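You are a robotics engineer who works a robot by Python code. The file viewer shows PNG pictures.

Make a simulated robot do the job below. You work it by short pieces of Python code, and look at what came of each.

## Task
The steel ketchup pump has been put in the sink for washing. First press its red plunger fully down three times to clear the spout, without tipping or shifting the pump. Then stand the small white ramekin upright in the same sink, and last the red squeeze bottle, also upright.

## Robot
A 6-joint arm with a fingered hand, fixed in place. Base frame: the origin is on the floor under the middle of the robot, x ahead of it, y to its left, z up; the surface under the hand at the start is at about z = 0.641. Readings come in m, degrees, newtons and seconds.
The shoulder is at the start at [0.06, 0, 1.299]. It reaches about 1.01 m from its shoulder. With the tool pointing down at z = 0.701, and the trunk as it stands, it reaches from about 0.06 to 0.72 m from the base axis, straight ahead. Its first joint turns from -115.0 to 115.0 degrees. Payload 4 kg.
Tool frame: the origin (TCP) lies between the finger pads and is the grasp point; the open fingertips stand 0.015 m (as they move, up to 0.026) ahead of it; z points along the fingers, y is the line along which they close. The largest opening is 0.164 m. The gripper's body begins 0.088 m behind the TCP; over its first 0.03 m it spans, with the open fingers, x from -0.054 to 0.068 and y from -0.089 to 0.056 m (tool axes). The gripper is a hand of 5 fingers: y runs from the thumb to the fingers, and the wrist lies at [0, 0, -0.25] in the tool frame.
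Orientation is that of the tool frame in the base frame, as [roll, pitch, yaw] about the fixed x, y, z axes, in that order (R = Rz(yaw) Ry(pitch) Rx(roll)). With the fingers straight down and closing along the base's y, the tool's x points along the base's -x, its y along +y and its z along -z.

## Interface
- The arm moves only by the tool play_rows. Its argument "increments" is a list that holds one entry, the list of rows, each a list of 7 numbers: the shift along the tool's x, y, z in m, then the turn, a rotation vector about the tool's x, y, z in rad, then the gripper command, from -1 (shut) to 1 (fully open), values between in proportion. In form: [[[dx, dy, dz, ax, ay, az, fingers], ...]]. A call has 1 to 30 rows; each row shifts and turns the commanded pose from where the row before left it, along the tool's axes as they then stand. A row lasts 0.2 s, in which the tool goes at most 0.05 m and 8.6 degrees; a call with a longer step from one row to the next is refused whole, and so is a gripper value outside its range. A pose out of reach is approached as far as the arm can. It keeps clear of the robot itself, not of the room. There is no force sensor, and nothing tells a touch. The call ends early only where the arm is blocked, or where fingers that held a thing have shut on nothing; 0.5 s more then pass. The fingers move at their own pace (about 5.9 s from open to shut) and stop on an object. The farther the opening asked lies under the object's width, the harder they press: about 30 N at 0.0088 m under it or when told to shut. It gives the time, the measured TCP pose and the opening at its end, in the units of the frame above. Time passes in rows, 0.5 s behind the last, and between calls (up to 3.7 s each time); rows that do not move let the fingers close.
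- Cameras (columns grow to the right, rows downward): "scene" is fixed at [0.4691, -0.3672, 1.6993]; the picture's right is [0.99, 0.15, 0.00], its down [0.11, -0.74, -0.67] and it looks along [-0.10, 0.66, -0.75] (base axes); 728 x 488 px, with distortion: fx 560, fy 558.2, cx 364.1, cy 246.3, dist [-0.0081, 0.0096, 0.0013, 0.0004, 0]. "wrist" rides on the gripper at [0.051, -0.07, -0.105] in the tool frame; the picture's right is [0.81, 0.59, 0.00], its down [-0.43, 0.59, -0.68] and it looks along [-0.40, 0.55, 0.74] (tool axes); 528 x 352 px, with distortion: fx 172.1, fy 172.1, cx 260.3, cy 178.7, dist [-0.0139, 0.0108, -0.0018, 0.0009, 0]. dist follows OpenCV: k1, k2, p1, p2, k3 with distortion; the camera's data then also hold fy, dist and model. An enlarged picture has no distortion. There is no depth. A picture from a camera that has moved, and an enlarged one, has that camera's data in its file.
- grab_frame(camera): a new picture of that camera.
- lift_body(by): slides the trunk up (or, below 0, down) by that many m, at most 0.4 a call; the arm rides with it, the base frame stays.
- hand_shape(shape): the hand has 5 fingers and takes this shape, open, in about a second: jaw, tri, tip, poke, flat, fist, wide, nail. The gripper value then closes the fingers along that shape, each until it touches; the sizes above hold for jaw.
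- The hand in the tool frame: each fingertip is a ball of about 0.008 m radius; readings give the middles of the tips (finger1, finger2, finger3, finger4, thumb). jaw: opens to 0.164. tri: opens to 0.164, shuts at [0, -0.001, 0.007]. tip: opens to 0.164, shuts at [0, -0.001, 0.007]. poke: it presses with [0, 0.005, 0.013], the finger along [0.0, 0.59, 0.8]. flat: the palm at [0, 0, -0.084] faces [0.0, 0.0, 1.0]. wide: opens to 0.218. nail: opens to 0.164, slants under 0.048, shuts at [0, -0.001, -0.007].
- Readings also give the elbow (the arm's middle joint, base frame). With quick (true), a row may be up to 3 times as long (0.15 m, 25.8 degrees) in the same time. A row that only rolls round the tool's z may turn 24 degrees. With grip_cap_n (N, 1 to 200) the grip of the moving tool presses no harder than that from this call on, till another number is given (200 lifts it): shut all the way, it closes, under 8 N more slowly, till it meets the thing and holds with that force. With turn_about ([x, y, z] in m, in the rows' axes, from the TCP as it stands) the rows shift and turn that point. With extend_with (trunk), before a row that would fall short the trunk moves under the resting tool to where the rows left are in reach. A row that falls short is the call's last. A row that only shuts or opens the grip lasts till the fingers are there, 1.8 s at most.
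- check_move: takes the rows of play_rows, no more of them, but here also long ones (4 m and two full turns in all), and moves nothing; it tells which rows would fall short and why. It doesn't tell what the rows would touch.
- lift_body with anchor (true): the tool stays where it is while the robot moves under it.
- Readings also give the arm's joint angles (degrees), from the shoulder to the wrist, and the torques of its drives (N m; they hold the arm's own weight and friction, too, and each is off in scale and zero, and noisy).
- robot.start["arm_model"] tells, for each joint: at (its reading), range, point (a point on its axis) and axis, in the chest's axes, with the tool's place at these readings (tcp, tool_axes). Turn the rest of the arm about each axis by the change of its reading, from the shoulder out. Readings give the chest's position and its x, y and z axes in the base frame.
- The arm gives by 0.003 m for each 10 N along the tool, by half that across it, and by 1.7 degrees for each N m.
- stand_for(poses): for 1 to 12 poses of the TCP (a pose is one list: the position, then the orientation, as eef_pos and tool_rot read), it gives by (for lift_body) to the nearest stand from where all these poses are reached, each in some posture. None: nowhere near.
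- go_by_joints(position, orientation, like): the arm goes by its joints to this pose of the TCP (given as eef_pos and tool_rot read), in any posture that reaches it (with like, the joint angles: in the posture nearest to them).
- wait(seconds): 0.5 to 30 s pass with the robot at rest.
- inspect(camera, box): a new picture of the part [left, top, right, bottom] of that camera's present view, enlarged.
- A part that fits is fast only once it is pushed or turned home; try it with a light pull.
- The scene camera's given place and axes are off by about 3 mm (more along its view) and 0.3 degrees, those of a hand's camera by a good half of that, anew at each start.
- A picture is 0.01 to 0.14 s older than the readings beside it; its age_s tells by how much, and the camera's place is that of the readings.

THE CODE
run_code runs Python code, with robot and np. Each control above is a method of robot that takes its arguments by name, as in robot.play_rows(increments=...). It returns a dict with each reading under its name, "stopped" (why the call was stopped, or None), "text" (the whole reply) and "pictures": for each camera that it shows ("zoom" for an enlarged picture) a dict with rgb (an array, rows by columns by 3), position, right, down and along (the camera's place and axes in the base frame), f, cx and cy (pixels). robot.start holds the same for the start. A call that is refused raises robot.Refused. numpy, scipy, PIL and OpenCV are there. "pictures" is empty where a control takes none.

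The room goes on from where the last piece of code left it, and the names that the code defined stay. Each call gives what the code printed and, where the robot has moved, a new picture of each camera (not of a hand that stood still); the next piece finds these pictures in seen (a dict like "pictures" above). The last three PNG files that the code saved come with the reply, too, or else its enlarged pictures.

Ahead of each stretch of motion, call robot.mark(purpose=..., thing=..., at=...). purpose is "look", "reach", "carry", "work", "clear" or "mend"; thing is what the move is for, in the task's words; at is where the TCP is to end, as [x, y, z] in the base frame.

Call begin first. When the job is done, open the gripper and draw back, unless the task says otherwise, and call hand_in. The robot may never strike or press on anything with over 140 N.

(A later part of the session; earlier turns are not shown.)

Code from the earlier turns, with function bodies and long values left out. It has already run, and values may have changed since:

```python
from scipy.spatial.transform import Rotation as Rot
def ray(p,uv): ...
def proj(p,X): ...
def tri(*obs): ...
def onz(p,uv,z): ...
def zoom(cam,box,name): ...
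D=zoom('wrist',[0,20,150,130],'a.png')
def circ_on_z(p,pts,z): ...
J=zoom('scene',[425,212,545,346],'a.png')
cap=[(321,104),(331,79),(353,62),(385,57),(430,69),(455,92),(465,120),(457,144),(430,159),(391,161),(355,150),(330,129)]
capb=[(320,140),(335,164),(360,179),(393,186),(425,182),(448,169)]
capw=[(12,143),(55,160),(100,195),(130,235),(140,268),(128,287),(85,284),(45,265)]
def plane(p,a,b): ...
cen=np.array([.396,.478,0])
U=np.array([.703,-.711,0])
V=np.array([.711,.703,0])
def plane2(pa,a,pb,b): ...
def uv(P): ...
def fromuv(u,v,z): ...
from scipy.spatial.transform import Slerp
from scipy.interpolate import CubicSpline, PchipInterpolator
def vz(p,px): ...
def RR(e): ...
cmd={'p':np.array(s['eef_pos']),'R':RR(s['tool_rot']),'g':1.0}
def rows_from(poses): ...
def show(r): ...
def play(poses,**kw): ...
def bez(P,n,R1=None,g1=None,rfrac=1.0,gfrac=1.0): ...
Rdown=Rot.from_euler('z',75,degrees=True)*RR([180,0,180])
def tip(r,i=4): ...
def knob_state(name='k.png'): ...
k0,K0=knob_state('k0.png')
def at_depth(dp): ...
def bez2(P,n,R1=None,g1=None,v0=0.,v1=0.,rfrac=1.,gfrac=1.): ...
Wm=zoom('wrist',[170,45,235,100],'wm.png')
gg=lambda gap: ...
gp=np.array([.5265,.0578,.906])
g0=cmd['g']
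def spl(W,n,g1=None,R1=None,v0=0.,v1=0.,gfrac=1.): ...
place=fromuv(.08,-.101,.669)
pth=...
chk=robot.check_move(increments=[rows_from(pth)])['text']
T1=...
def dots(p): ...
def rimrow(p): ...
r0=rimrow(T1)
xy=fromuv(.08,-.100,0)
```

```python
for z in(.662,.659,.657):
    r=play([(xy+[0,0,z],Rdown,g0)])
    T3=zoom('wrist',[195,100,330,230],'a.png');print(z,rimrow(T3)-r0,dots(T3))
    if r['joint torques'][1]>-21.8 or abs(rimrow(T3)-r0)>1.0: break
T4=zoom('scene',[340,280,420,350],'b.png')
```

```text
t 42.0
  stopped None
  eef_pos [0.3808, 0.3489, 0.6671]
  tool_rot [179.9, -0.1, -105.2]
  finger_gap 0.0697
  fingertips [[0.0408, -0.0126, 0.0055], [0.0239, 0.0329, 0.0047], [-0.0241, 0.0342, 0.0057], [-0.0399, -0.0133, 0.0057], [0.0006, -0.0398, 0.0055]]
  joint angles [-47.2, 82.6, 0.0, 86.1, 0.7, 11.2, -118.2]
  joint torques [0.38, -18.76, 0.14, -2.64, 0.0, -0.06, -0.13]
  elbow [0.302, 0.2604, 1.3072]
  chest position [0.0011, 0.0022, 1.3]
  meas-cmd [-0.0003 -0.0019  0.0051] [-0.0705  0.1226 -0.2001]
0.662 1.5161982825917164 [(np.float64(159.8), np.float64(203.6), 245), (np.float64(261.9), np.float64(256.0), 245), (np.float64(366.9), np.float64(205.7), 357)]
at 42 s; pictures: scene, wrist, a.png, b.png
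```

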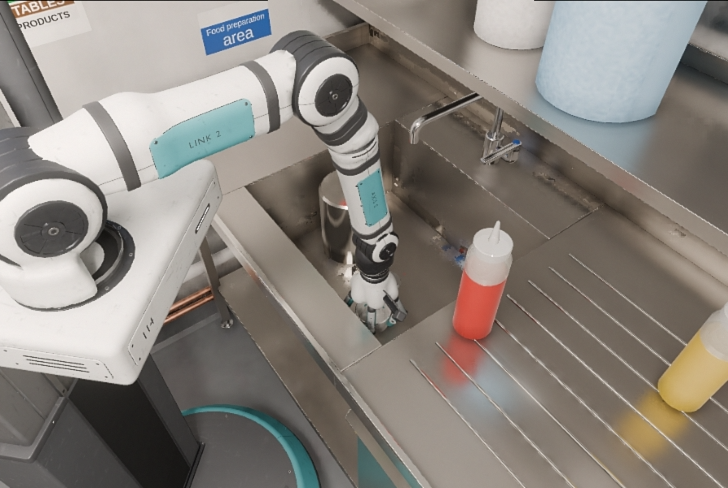

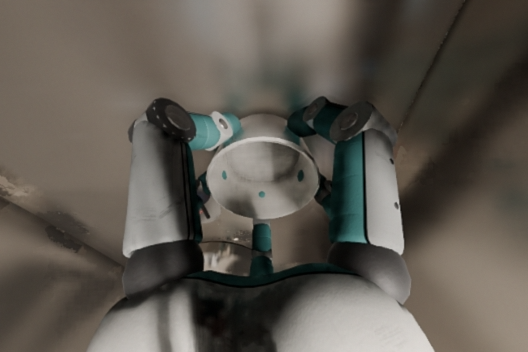

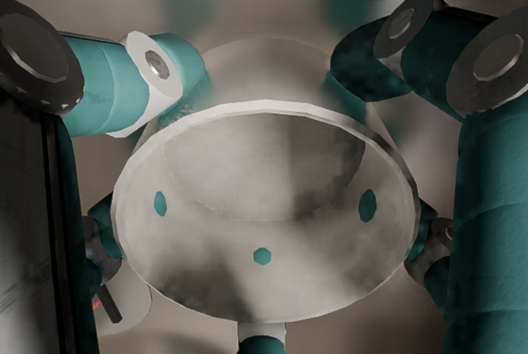

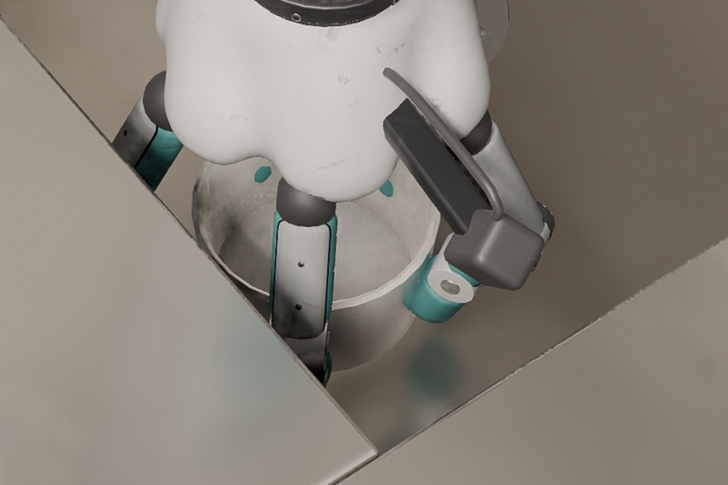

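```python
robot.mark(purpose='clear',thing='small white ramekin',at=[float(x) for x in xy+[0,0,.74]])
go=gg(.097)
r=play([(xy+[0,0,.664],Rdown,gg(.074)),(xy+[0,0,.664],Rdown,go)]+[(xy+[0,0,z],Rdown,go) for z in(.668,.679,.696,.718,.74)])
T5=zoom('wrist',[195,70,330,200],'a.png')
bt=np.array([.5715,.2075,0])
if not r['stopped'] and r['finger_gap']>.092:
    hov=bt+[0,0,1.142]
    robot.mark(purpose='reach',thing='red squeeze bottle',at=[float(x) for x in hov])
    pth=spl([fromuv(.081,-.1,.82),fromuv(.086,-.1,.93),fromuv(.11,-.097,1.05),fromuv(.17,-.088,1.135),fromuv(.25,-.075,1.163),fromuv(.30,-.068,1.158),hov],22,g1=gg(.088),v0=.01)
    r=play(pth)
    B1=zoom('wrist',[180,60,350,230],'b.png')
    B2=zoom('scene',[430,170,560,300],'c.png')
```

```text
t 45.0
  stopped None
  eef_pos [0.3805, 0.3461, 0.7425]
  tool_rot [179.9, -0.1, -105.2]
  finger_gap 0.0966
  fingertips [[0.0535, -0.0173, 0.0059], [0.0335, 0.0452, 0.0074], [-0.033, 0.0451, 0.0069], [-0.0532, -0.018, 0.0062], [-0.0007, -0.0563, 0.0067]]
  joint angles [-47.1, 70.5, 0.0, 97.2, 0.6, 12.2, -118.2]
  joint torques [-0.1, -22.06, -0.14, -3.55, -0.08, 0.15, -0.07]
  elbow [0.294, 0.2556, 1.3804]
  chest position [0.0012, 0.0028, 1.2999]
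  meas-cmd [-0.0006 -0.0047  0.0025] [-0.0705  0.1226 -0.2001]
  t 50.3
  stopped None
  eef_pos [0.5679, 0.2046, 1.1426]
  tool_rot [179.9, -0.1, -105.2]
  finger_gap 0.089
  fingertips [[0.0503, -0.0152, 0.0065], [0.0308, 0.0422, 0.0067], [-0.0306, 0.0424, 0.0067], [-0.0506, -0.0171, 0.007], [0.0004, -0.0527, 0.0073]]
  joint angles [-21.8, 26.8, 0.0, 98.5, 0.1, 54.7, -143.1]
  joint torques [-0.02, -19.55, -0.04, -8.33, -0.13, -0.07, -0.05]
  elbow [0.2404, 0.0708, 1.5983]
  chest position [0.0013, 0.0015, 1.2994]
  meas-cmd [-0.0036 -0.0029  0.0006] [-0.0705  0.1226 -0.2001]
at 50 s; pictures: scene, wrist, a.png, b.png, c.png
```

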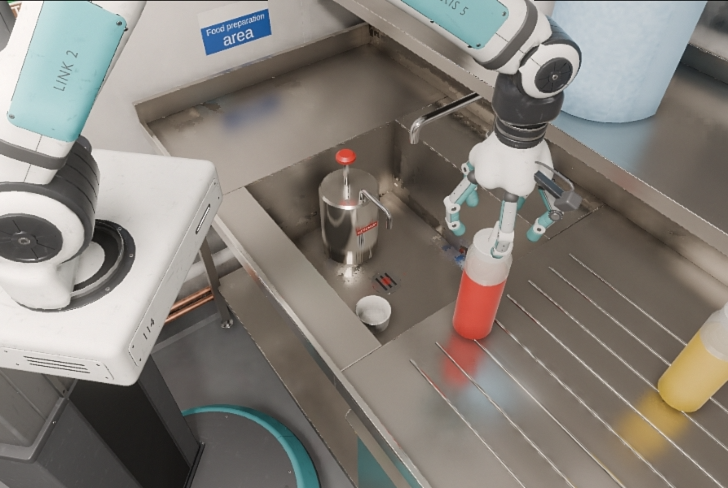

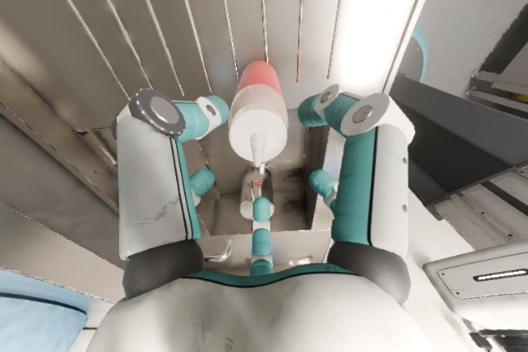

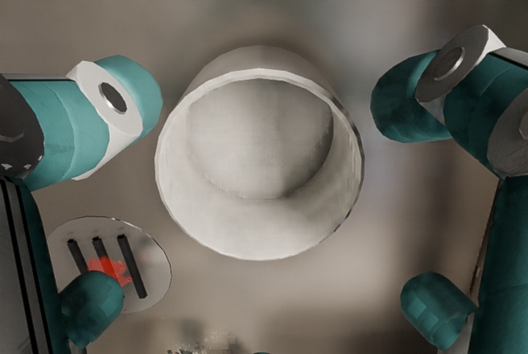

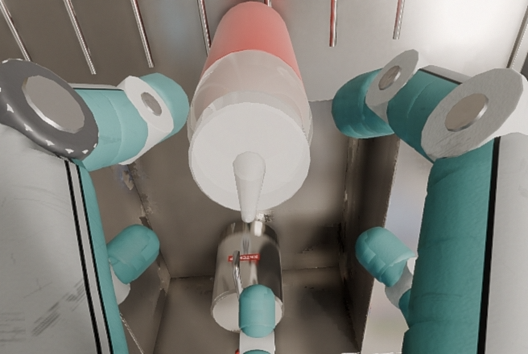

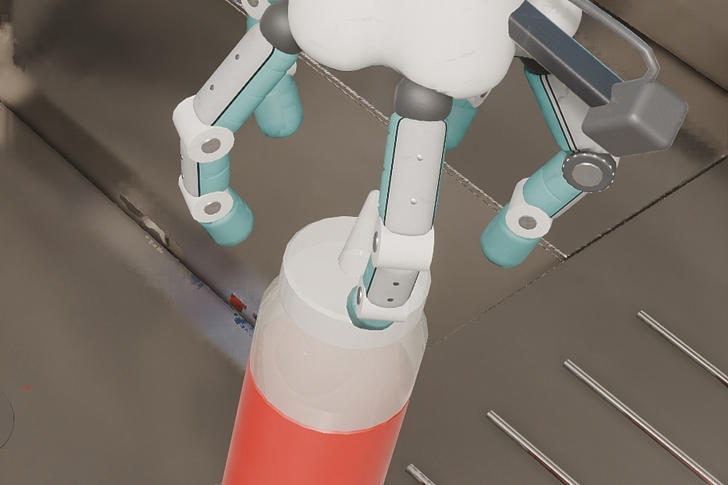

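```python
cap1=[(189,156),(195,132),(215,111),(250,102),(284,110),(304,131),(310,156),(303,183),(283,203),(262,210),(232,208),(213,200),(196,182)]
for z in(1.085,1.09,1.095,1.1): print(z,circ_on_z(B1,cap1,z),circ_on_z(J,cap,z)[0],circ_on_z(D,capw,z)[0])
for z in(1.07,1.075,1.08): print('capb',z,circ_on_z(J,capb,z)[0],onz(B1,(250,91),z))
print('nozzle',tri((B2,(375,194)),(B1,(249,217))))
for i in range(5): print(i,proj(B2,tip(r,i)))
print(B1['position']-(np.array(r['eef_pos'])+RR(r['tool_rot']).apply([.051,-.07,-.105])))
rim5=[(154,163),(162,125),(187,93),(220,75),(258,68),(300,74),(334,94),(357,126),(365,163),(356,205),(331,238),(297,255),(258,261),(218,253),(185,233),(162,200)]
c5=circ_on_z(T5,rim5,.683);print('ramekin now',c5,uv([*c5[0][:2],0]))
```

```text
1.085 (array([0.5679, 0.2108, 0.0306]), np.float64(0.00040570154474760603)) [0.573  0.2122 0.0292] [0.5835 0.2023 0.0299]
1.09 (array([0.5696, 0.2086, 0.0297]), np.float64(0.0003931721580897503)) [0.5722 0.2075 0.0289] [0.5774 0.2051 0.0293]
1.095 (array([0.5713, 0.2063, 0.0287]), np.float64(0.0003806427714827497)) [0.5713 0.2028 0.0287] [0.5712 0.2079 0.0287]
1.1 (array([0.573 , 0.2041, 0.0278]), np.float64(0.000368113384873317)) [0.5705 0.1981 0.0285] [0.565  0.2107 0.0281]
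capb 1.07 [0.5733 0.2124 0.0291] [0.5865 0.1874 1.07  ]
capb 1.075 [0.5725 0.2078 0.0289] [0.5875 0.186  1.075 ]
capb 1.08 [0.5716 0.2032 0.0287] [0.5886 0.1846 1.08  ]
nozzle (array([0.5711, 0.2065, 1.1348]), [0.0011, 0.0011])
0 [[370.5442 295.0005]]
1 [[234.1716 212.9135]]
2 [[280.8759 109.5758]]
3 [[442.6486 120.8031]]
4 [[504.0955 235.4157]]
[ 0.0013  0.0011 -0.0007]
ramekin now (array([0.3777, 0.3502, 0.0405]), np.float64(0.0007149540643774308)) [ 0.078  -0.1028]
at 50 s; pictures: none, as the robot has not moved
```

```python
gb=np.array([.573,.2083,1.0905])
robot.mark(purpose='reach',thing='red squeeze bottle',at=[float(x) for x in gb])
g1=gg(.044)
r=play(bez2([gb],5,Rdown,gg(.08))+[(gb,Rdown,g1),(gb,Rdown,g1)],grip_cap_n=25)
B3=zoom('wrist',[180,80,350,250],'a.png')
B4=zoom('scene',[420,190,560,350],'b.png')
```

```text
t 53.1
  stopped None
  eef_pos [0.5714, 0.2058, 1.0902]
  tool_rot [179.9, -0.1, -105.2]
  finger_gap 0.0613
  fingertips [[0.0359, -0.0123, 0.0055], [0.0211, 0.0301, 0.0062], [-0.022, 0.0293, 0.006], [-0.0384, -0.0117, 0.0059], [0.0003, -0.0377, 0.0058]]
  joint angles [-21.8, 31.8, 0.0, 99.5, 0.2, 48.6, -143.1]
  joint torques [-0.03, -21.13, -0.11, -8.56, -0.04, 0.19, -0.1]
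  elbow [0.2642, 0.0822, 1.5795]
  chest position [0.0017, 0.0016, 1.2994]
  meas-cmd [-0.0016 -0.0025 -0.0003] [-0.0705  0.1226 -0.2001]
at 53 s; pictures: scene, wrist, a.png, b.png
```

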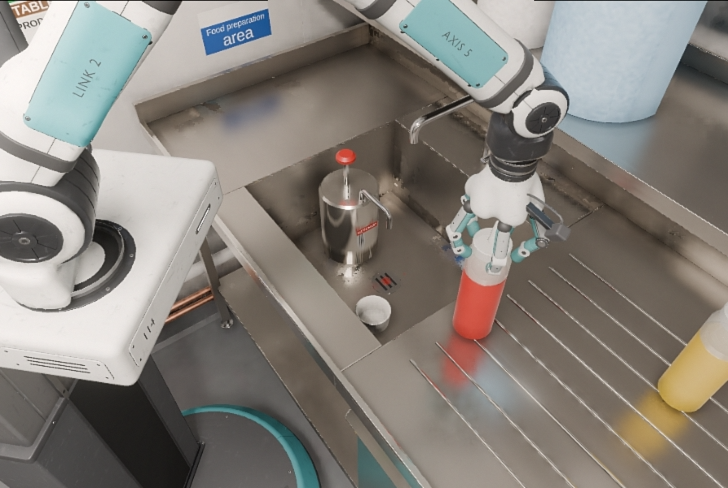

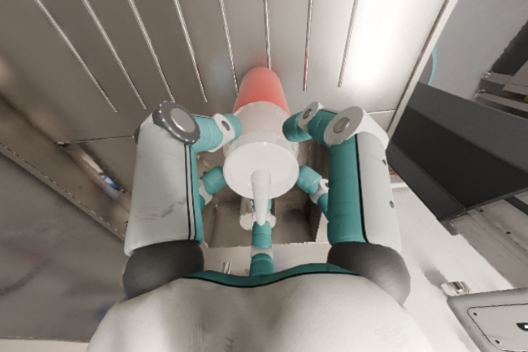

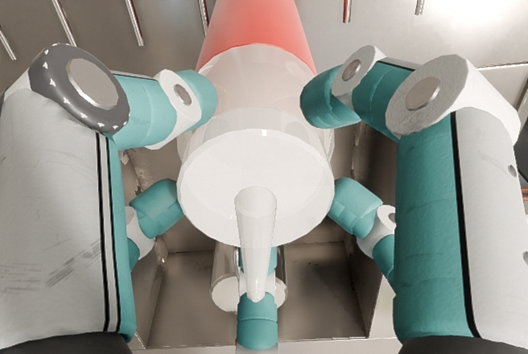

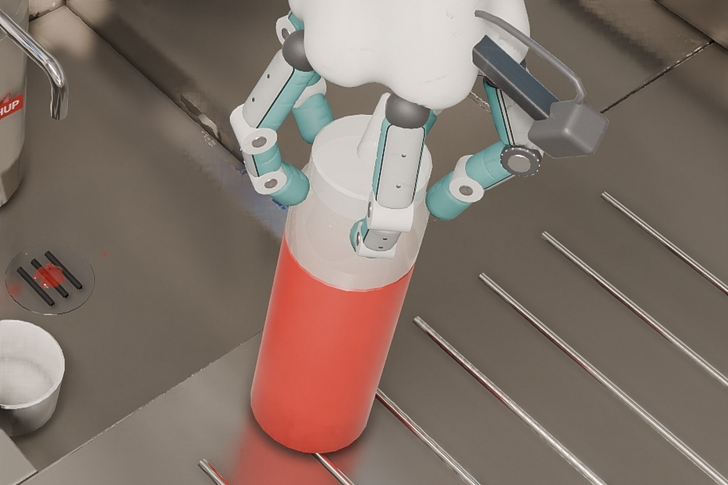

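```python
pb=fromuv(.148,-.012,.85)
robot.mark(purpose='carry',thing='red squeeze bottle',at=[float(x) for x in pb])
r=play([(gb+[0,0,h]-U*a,Rdown,g1) for h,a in((.003,0),(.009,0),(.018,0),(.027,.003),(.033,.009))])
B5=zoom('wrist',[180,80,350,250],'a.png')
B6=zoom('scene',[420,180,560,350],'b.png')
```

```text
t 54.5
  stopped None
  eef_pos [0.5645, 0.211, 1.126]
  tool_rot [179.9, -0.1, -105.2]
  finger_gap 0.0613
  fingertips [[0.0359, -0.0123, 0.0055], [0.0211, 0.0301, 0.0062], [-0.022, 0.0293, 0.006], [-0.0384, -0.0117, 0.0059], [0.0003, -0.0377, 0.0058]]
  joint angles [-22.6, 28.0, 0.0, 99.5, 0.1, 52.5, -142.3]
  joint torques [0.39, -22.15, 0.07, -10.5, -0.03, 0.09, -0.14]
  elbow [0.2432, 0.076, 1.5941]
  chest position [0.0017, 0.0018, 1.2994]
  meas-cmd [-0.0022 -0.0037  0.0025] [-0.0705  0.1226 -0.2001]
at 55 s; pictures: scene, wrist, a.png, b.png
```

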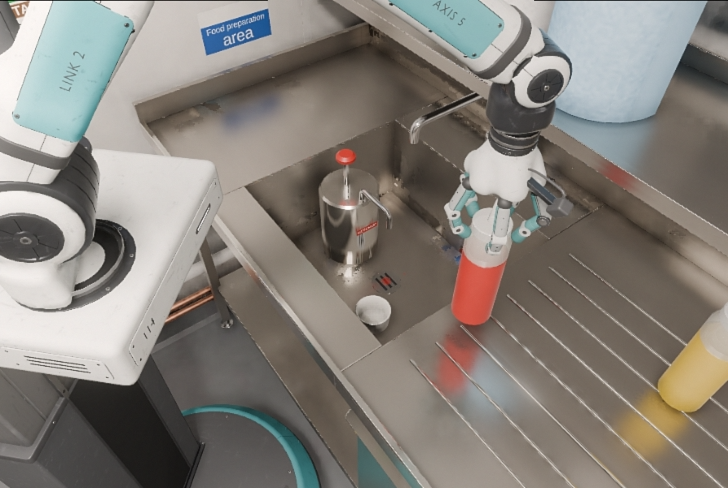

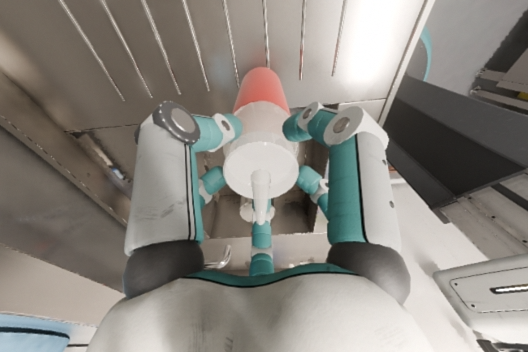

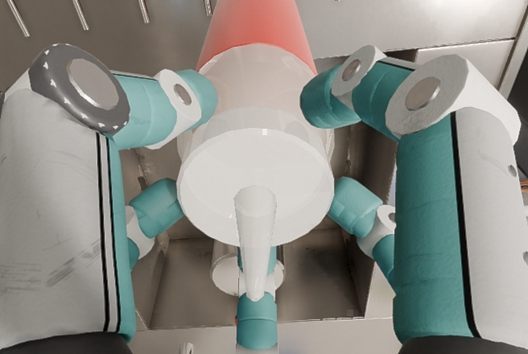

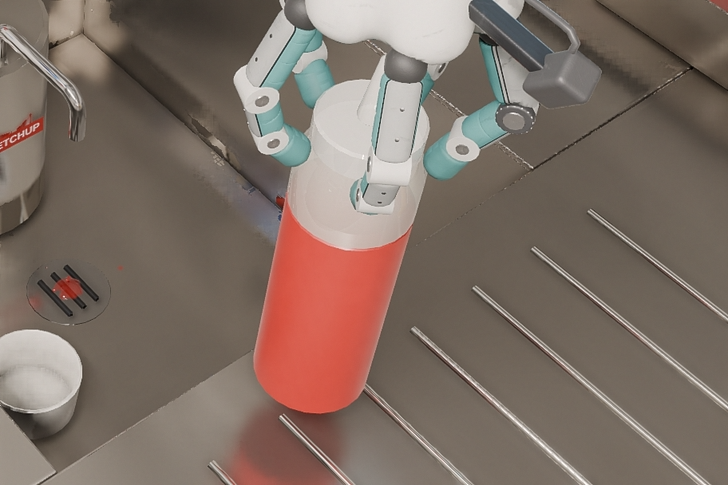

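```python
xb=fromuv(.15,-.014,0)
pth=spl([fromuv(.22,-.062,1.126),fromuv(.17,-.056,1.10),fromuv(.153,-.042,1.02),fromuv(.15,-.02,.92),fromuv(.15,-.0145,.875),xb+[0,0,.856]],20)
chk=robot.check_move(increments=[rows_from(pth)])['text'];print(chk)
if chk.startswith('every row'):
    robot.mark(purpose='carry',thing='red squeeze bottle',at=[float(x) for x in xb+[0,0,.848]])
    r=play(pth);tq0=r['joint torques'][1]
    B7=zoom('wrist',[180,80,350,250],'a.png')
    if not r['stopped'] and r['eef_pos'][2]<.861:
        for zs in((.852,.849),(.8465,),(.844,)):
            r=play([(xb+[0,0,z],Rdown,g1) for z in zs]);print(zs,r['joint torques'][1]-tq0)
            if r['joint torques'][1]-tq0>1.8: break
    B8=zoom('wrist',[180,80,350,250],'b.png')
    B9=zoom('scene',[350,210,520,350],'c.png')
```

```text
every row is in reach
fingertips at the last pose, as now bent (base frame): [[0.492, 0.322, 0.851], [0.456, 0.347, 0.851], [0.467, 0.388, 0.85], [0.511, 0.393, 0.851], [0.527, 0.349, 0.851]]
  t 59.0
  stopped None
  eef_pos [0.4909, 0.3597, 0.8588]
  tool_rot [179.9, -0.1, -105.2]
  finger_gap 0.0611
  fingertips [[0.0359, -0.0123, 0.0055], [0.0211, 0.0301, 0.0062], [-0.0223, 0.0293, 0.0059], [-0.0367, -0.0126, 0.0057], [0.0003, -0.0395, 0.0058]]
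  joint angles [-39.7, 60.0, 0.0, 90.5, 0.3, 29.4, -125.3]
  joint torques [-0.27, -27.54, -0.14, -6.92, -0.09, 0.04, -0.09]
  elbow [0.3115, 0.2076, 1.4438]
  chest position [0.0021, 0.005, 1.2988]
  meas-cmd [-0.0006 -0.0018  0.0028] [-0.0705  0.1226 -0.2001]
  t 59.7
  stopped None
  eef_pos [0.4897, 0.3593, 0.8508]
  tool_rot [179.9, -0.1, -105.2]
  finger_gap 0.0611
  fingertips [[0.0359, -0.0123, 0.0055], [0.0221, 0.0285, 0.0061], [-0.0223, 0.0293, 0.0059], [-0.0367, -0.0126, 0.0057], [-0.0002, -0.0393, 0.0066]]
  joint angles [-39.7, 60.8, 0.0, 90.1, 0.3, 28.9, -125.3]
  joint torques [0.47, -27.49, -0.08, -6.52, -0.11, -0.08, -0.1]
  elbow [0.3103, 0.2064, 1.4368]
  chest position [0.0021, 0.005, 1.2988]
  meas-cmd [-0.0018 -0.0022  0.0018] [-0.0705  0.1226 -0.2001]
(0.852, 0.849) 0.05000000000000071
  t 60.1
  stopped None
  eef_pos [0.4883, 0.3599, 0.8492]
  tool_rot [-180.0, -0.1, -105.2]
  finger_gap 0.0616
  fingertips [[0.0359, -0.0123, 0.0055], [0.0221, 0.0285, 0.0061], [-0.0223, 0.0293, 0.0059], [-0.0367, -0.0126, 0.0057], [0.0003, -0.0388, 0.0062]]
  joint angles [-39.9, 61.0, 0.0, 90.1, 0.0, 28.8, -124.9]
  joint torques [-0.46, -23.92, 0.04, -5.61, -0.06, -0.25, -0.03]
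  elbow [0.3133, 0.2101, 1.4364]
  chest position [0.0028, 0.0032, 1.299]
  meas-cmd [-0.0032 -0.0016  0.0027] [-0.0965  0.0261 -0.2   ]
(0.8465,) 3.6199999999999974
at 60 s; pictures: scene, wrist, a.png, b.png, c.png
```

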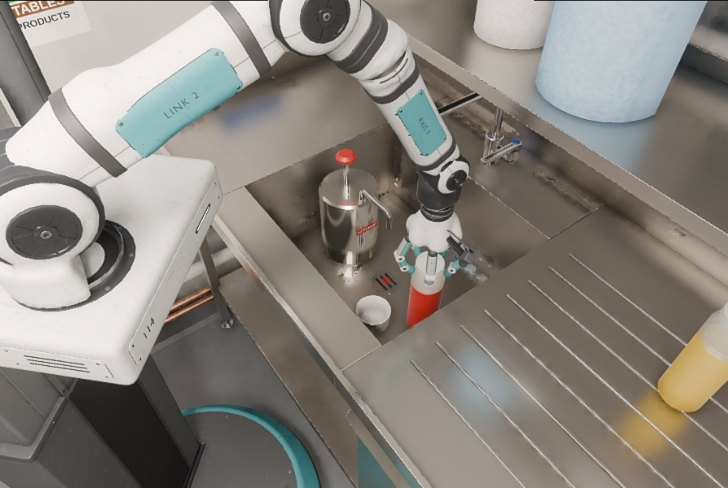

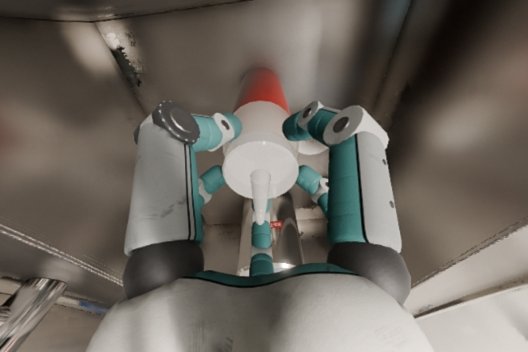

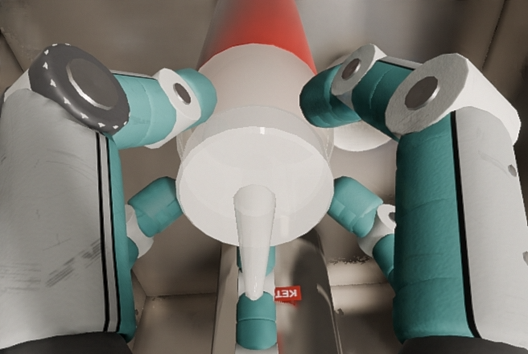

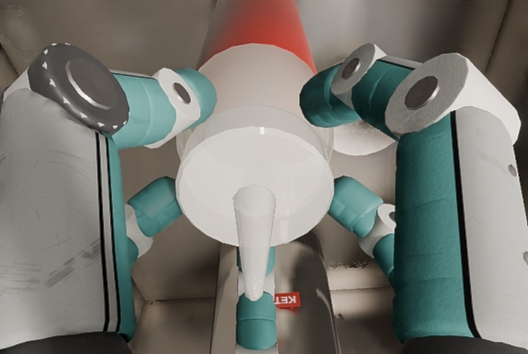

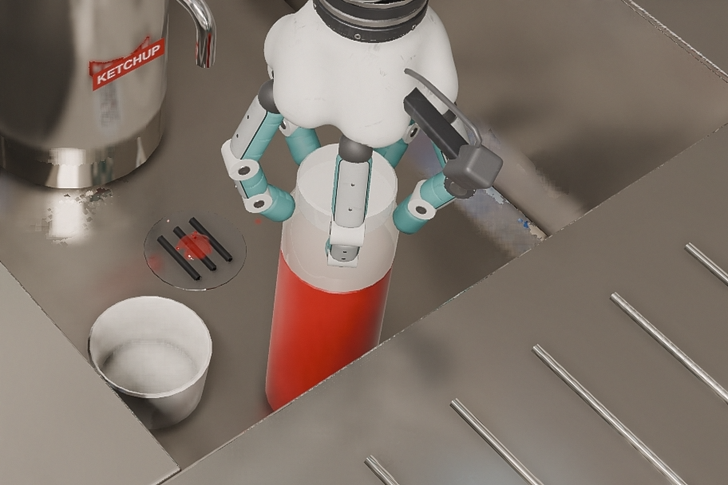

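```python
end=fromuv(.15,-.12,1.09)
robot.mark(purpose='clear',thing='red squeeze bottle',at=[float(x) for x in end])
p0=cmd['p'].copy();go=gg(.09)
first=[(p0,Rdown,gg(.066)),(p0,Rdown,go)]
save=dict(cmd);cmd['g']=go
rest=spl([fromuv(.15,-.014,.875),fromuv(.15,-.022,.925),fromuv(.15,-.065,1.01),end],12)
rest=[(q,Q_,go if q[2]<.95 else 1.0) for q,Q_,_ in rest]
cmd.update(save)
r=play(first+rest)
Z1=zoom('scene',[300,130,460,350],'a.png')
Z2=zoom('wrist',[170,40,350,200],'b.png')
k,Kp=knob_state('c.png');print(k-k0)
```

```text
t 64.2
  stopped None
  eef_pos [0.4147, 0.2865, 1.0913]
  tool_rot [179.9, -0.1, -105.2]
  finger_gap 0.1644
  fingertips [[0.0853, -0.0277, 0.0068], [0.0526, 0.0733, 0.0071], [-0.0531, 0.0729, 0.0066], [-0.0859, -0.0277, 0.0064], [-0.0002, -0.0893, 0.0066]]
  joint angles [-38.7, 19.9, 0.0, 118.5, 0.2, 41.6, -126.2]
  joint torques [0.13, -15.45, 0.06, -7.39, -0.12, 0.12, -0.1]
  elbow [0.1835, 0.0999, 1.6159]
  chest position [0.0023, 0.0028, 1.2988]
  meas-cmd [-0.0014 -0.0005  0.0013] [-0.0705  0.1226 -0.2001]
[0. 0. 0.]
at 64 s; pictures: scene, wrist, a.png, b.png, c.png
```

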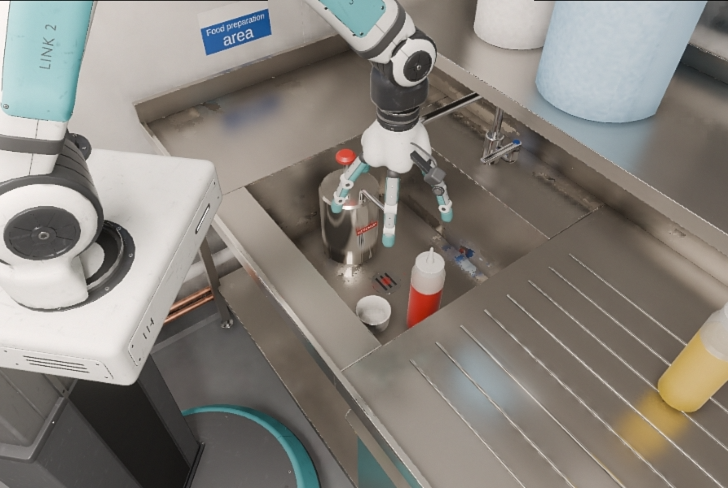

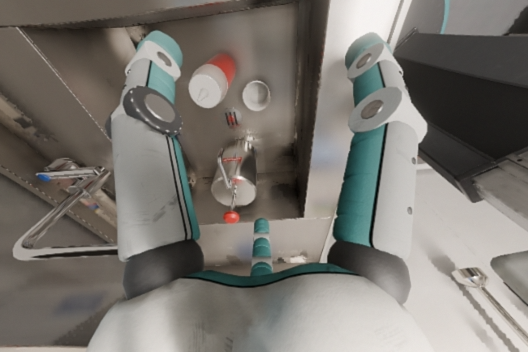

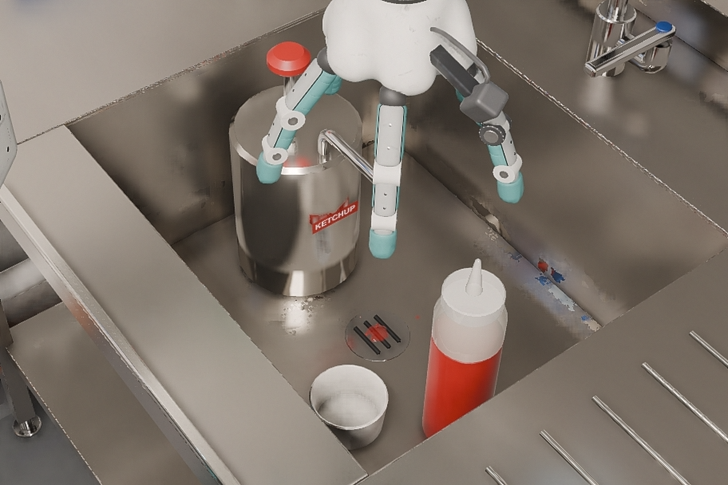

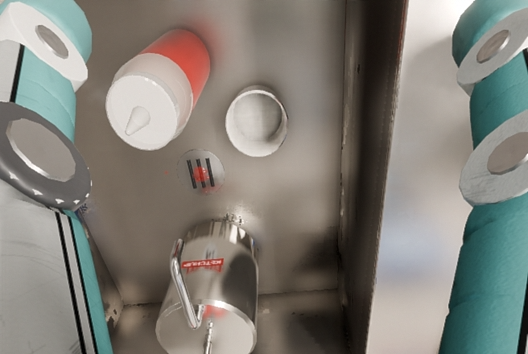

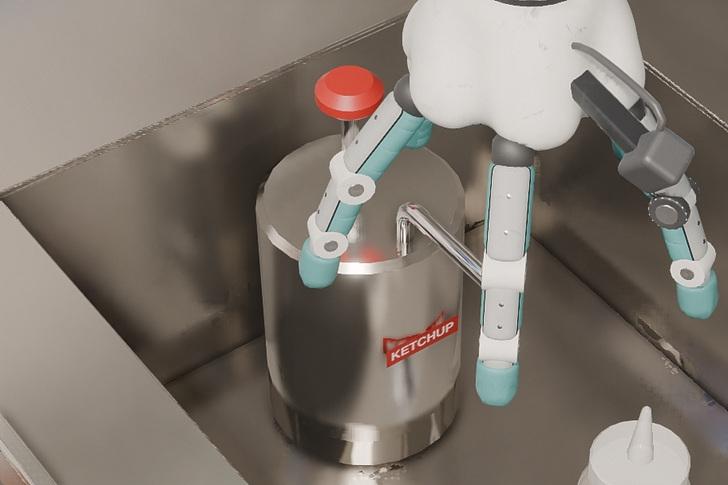

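Request:
hand_in()

```text
Handed in.
```

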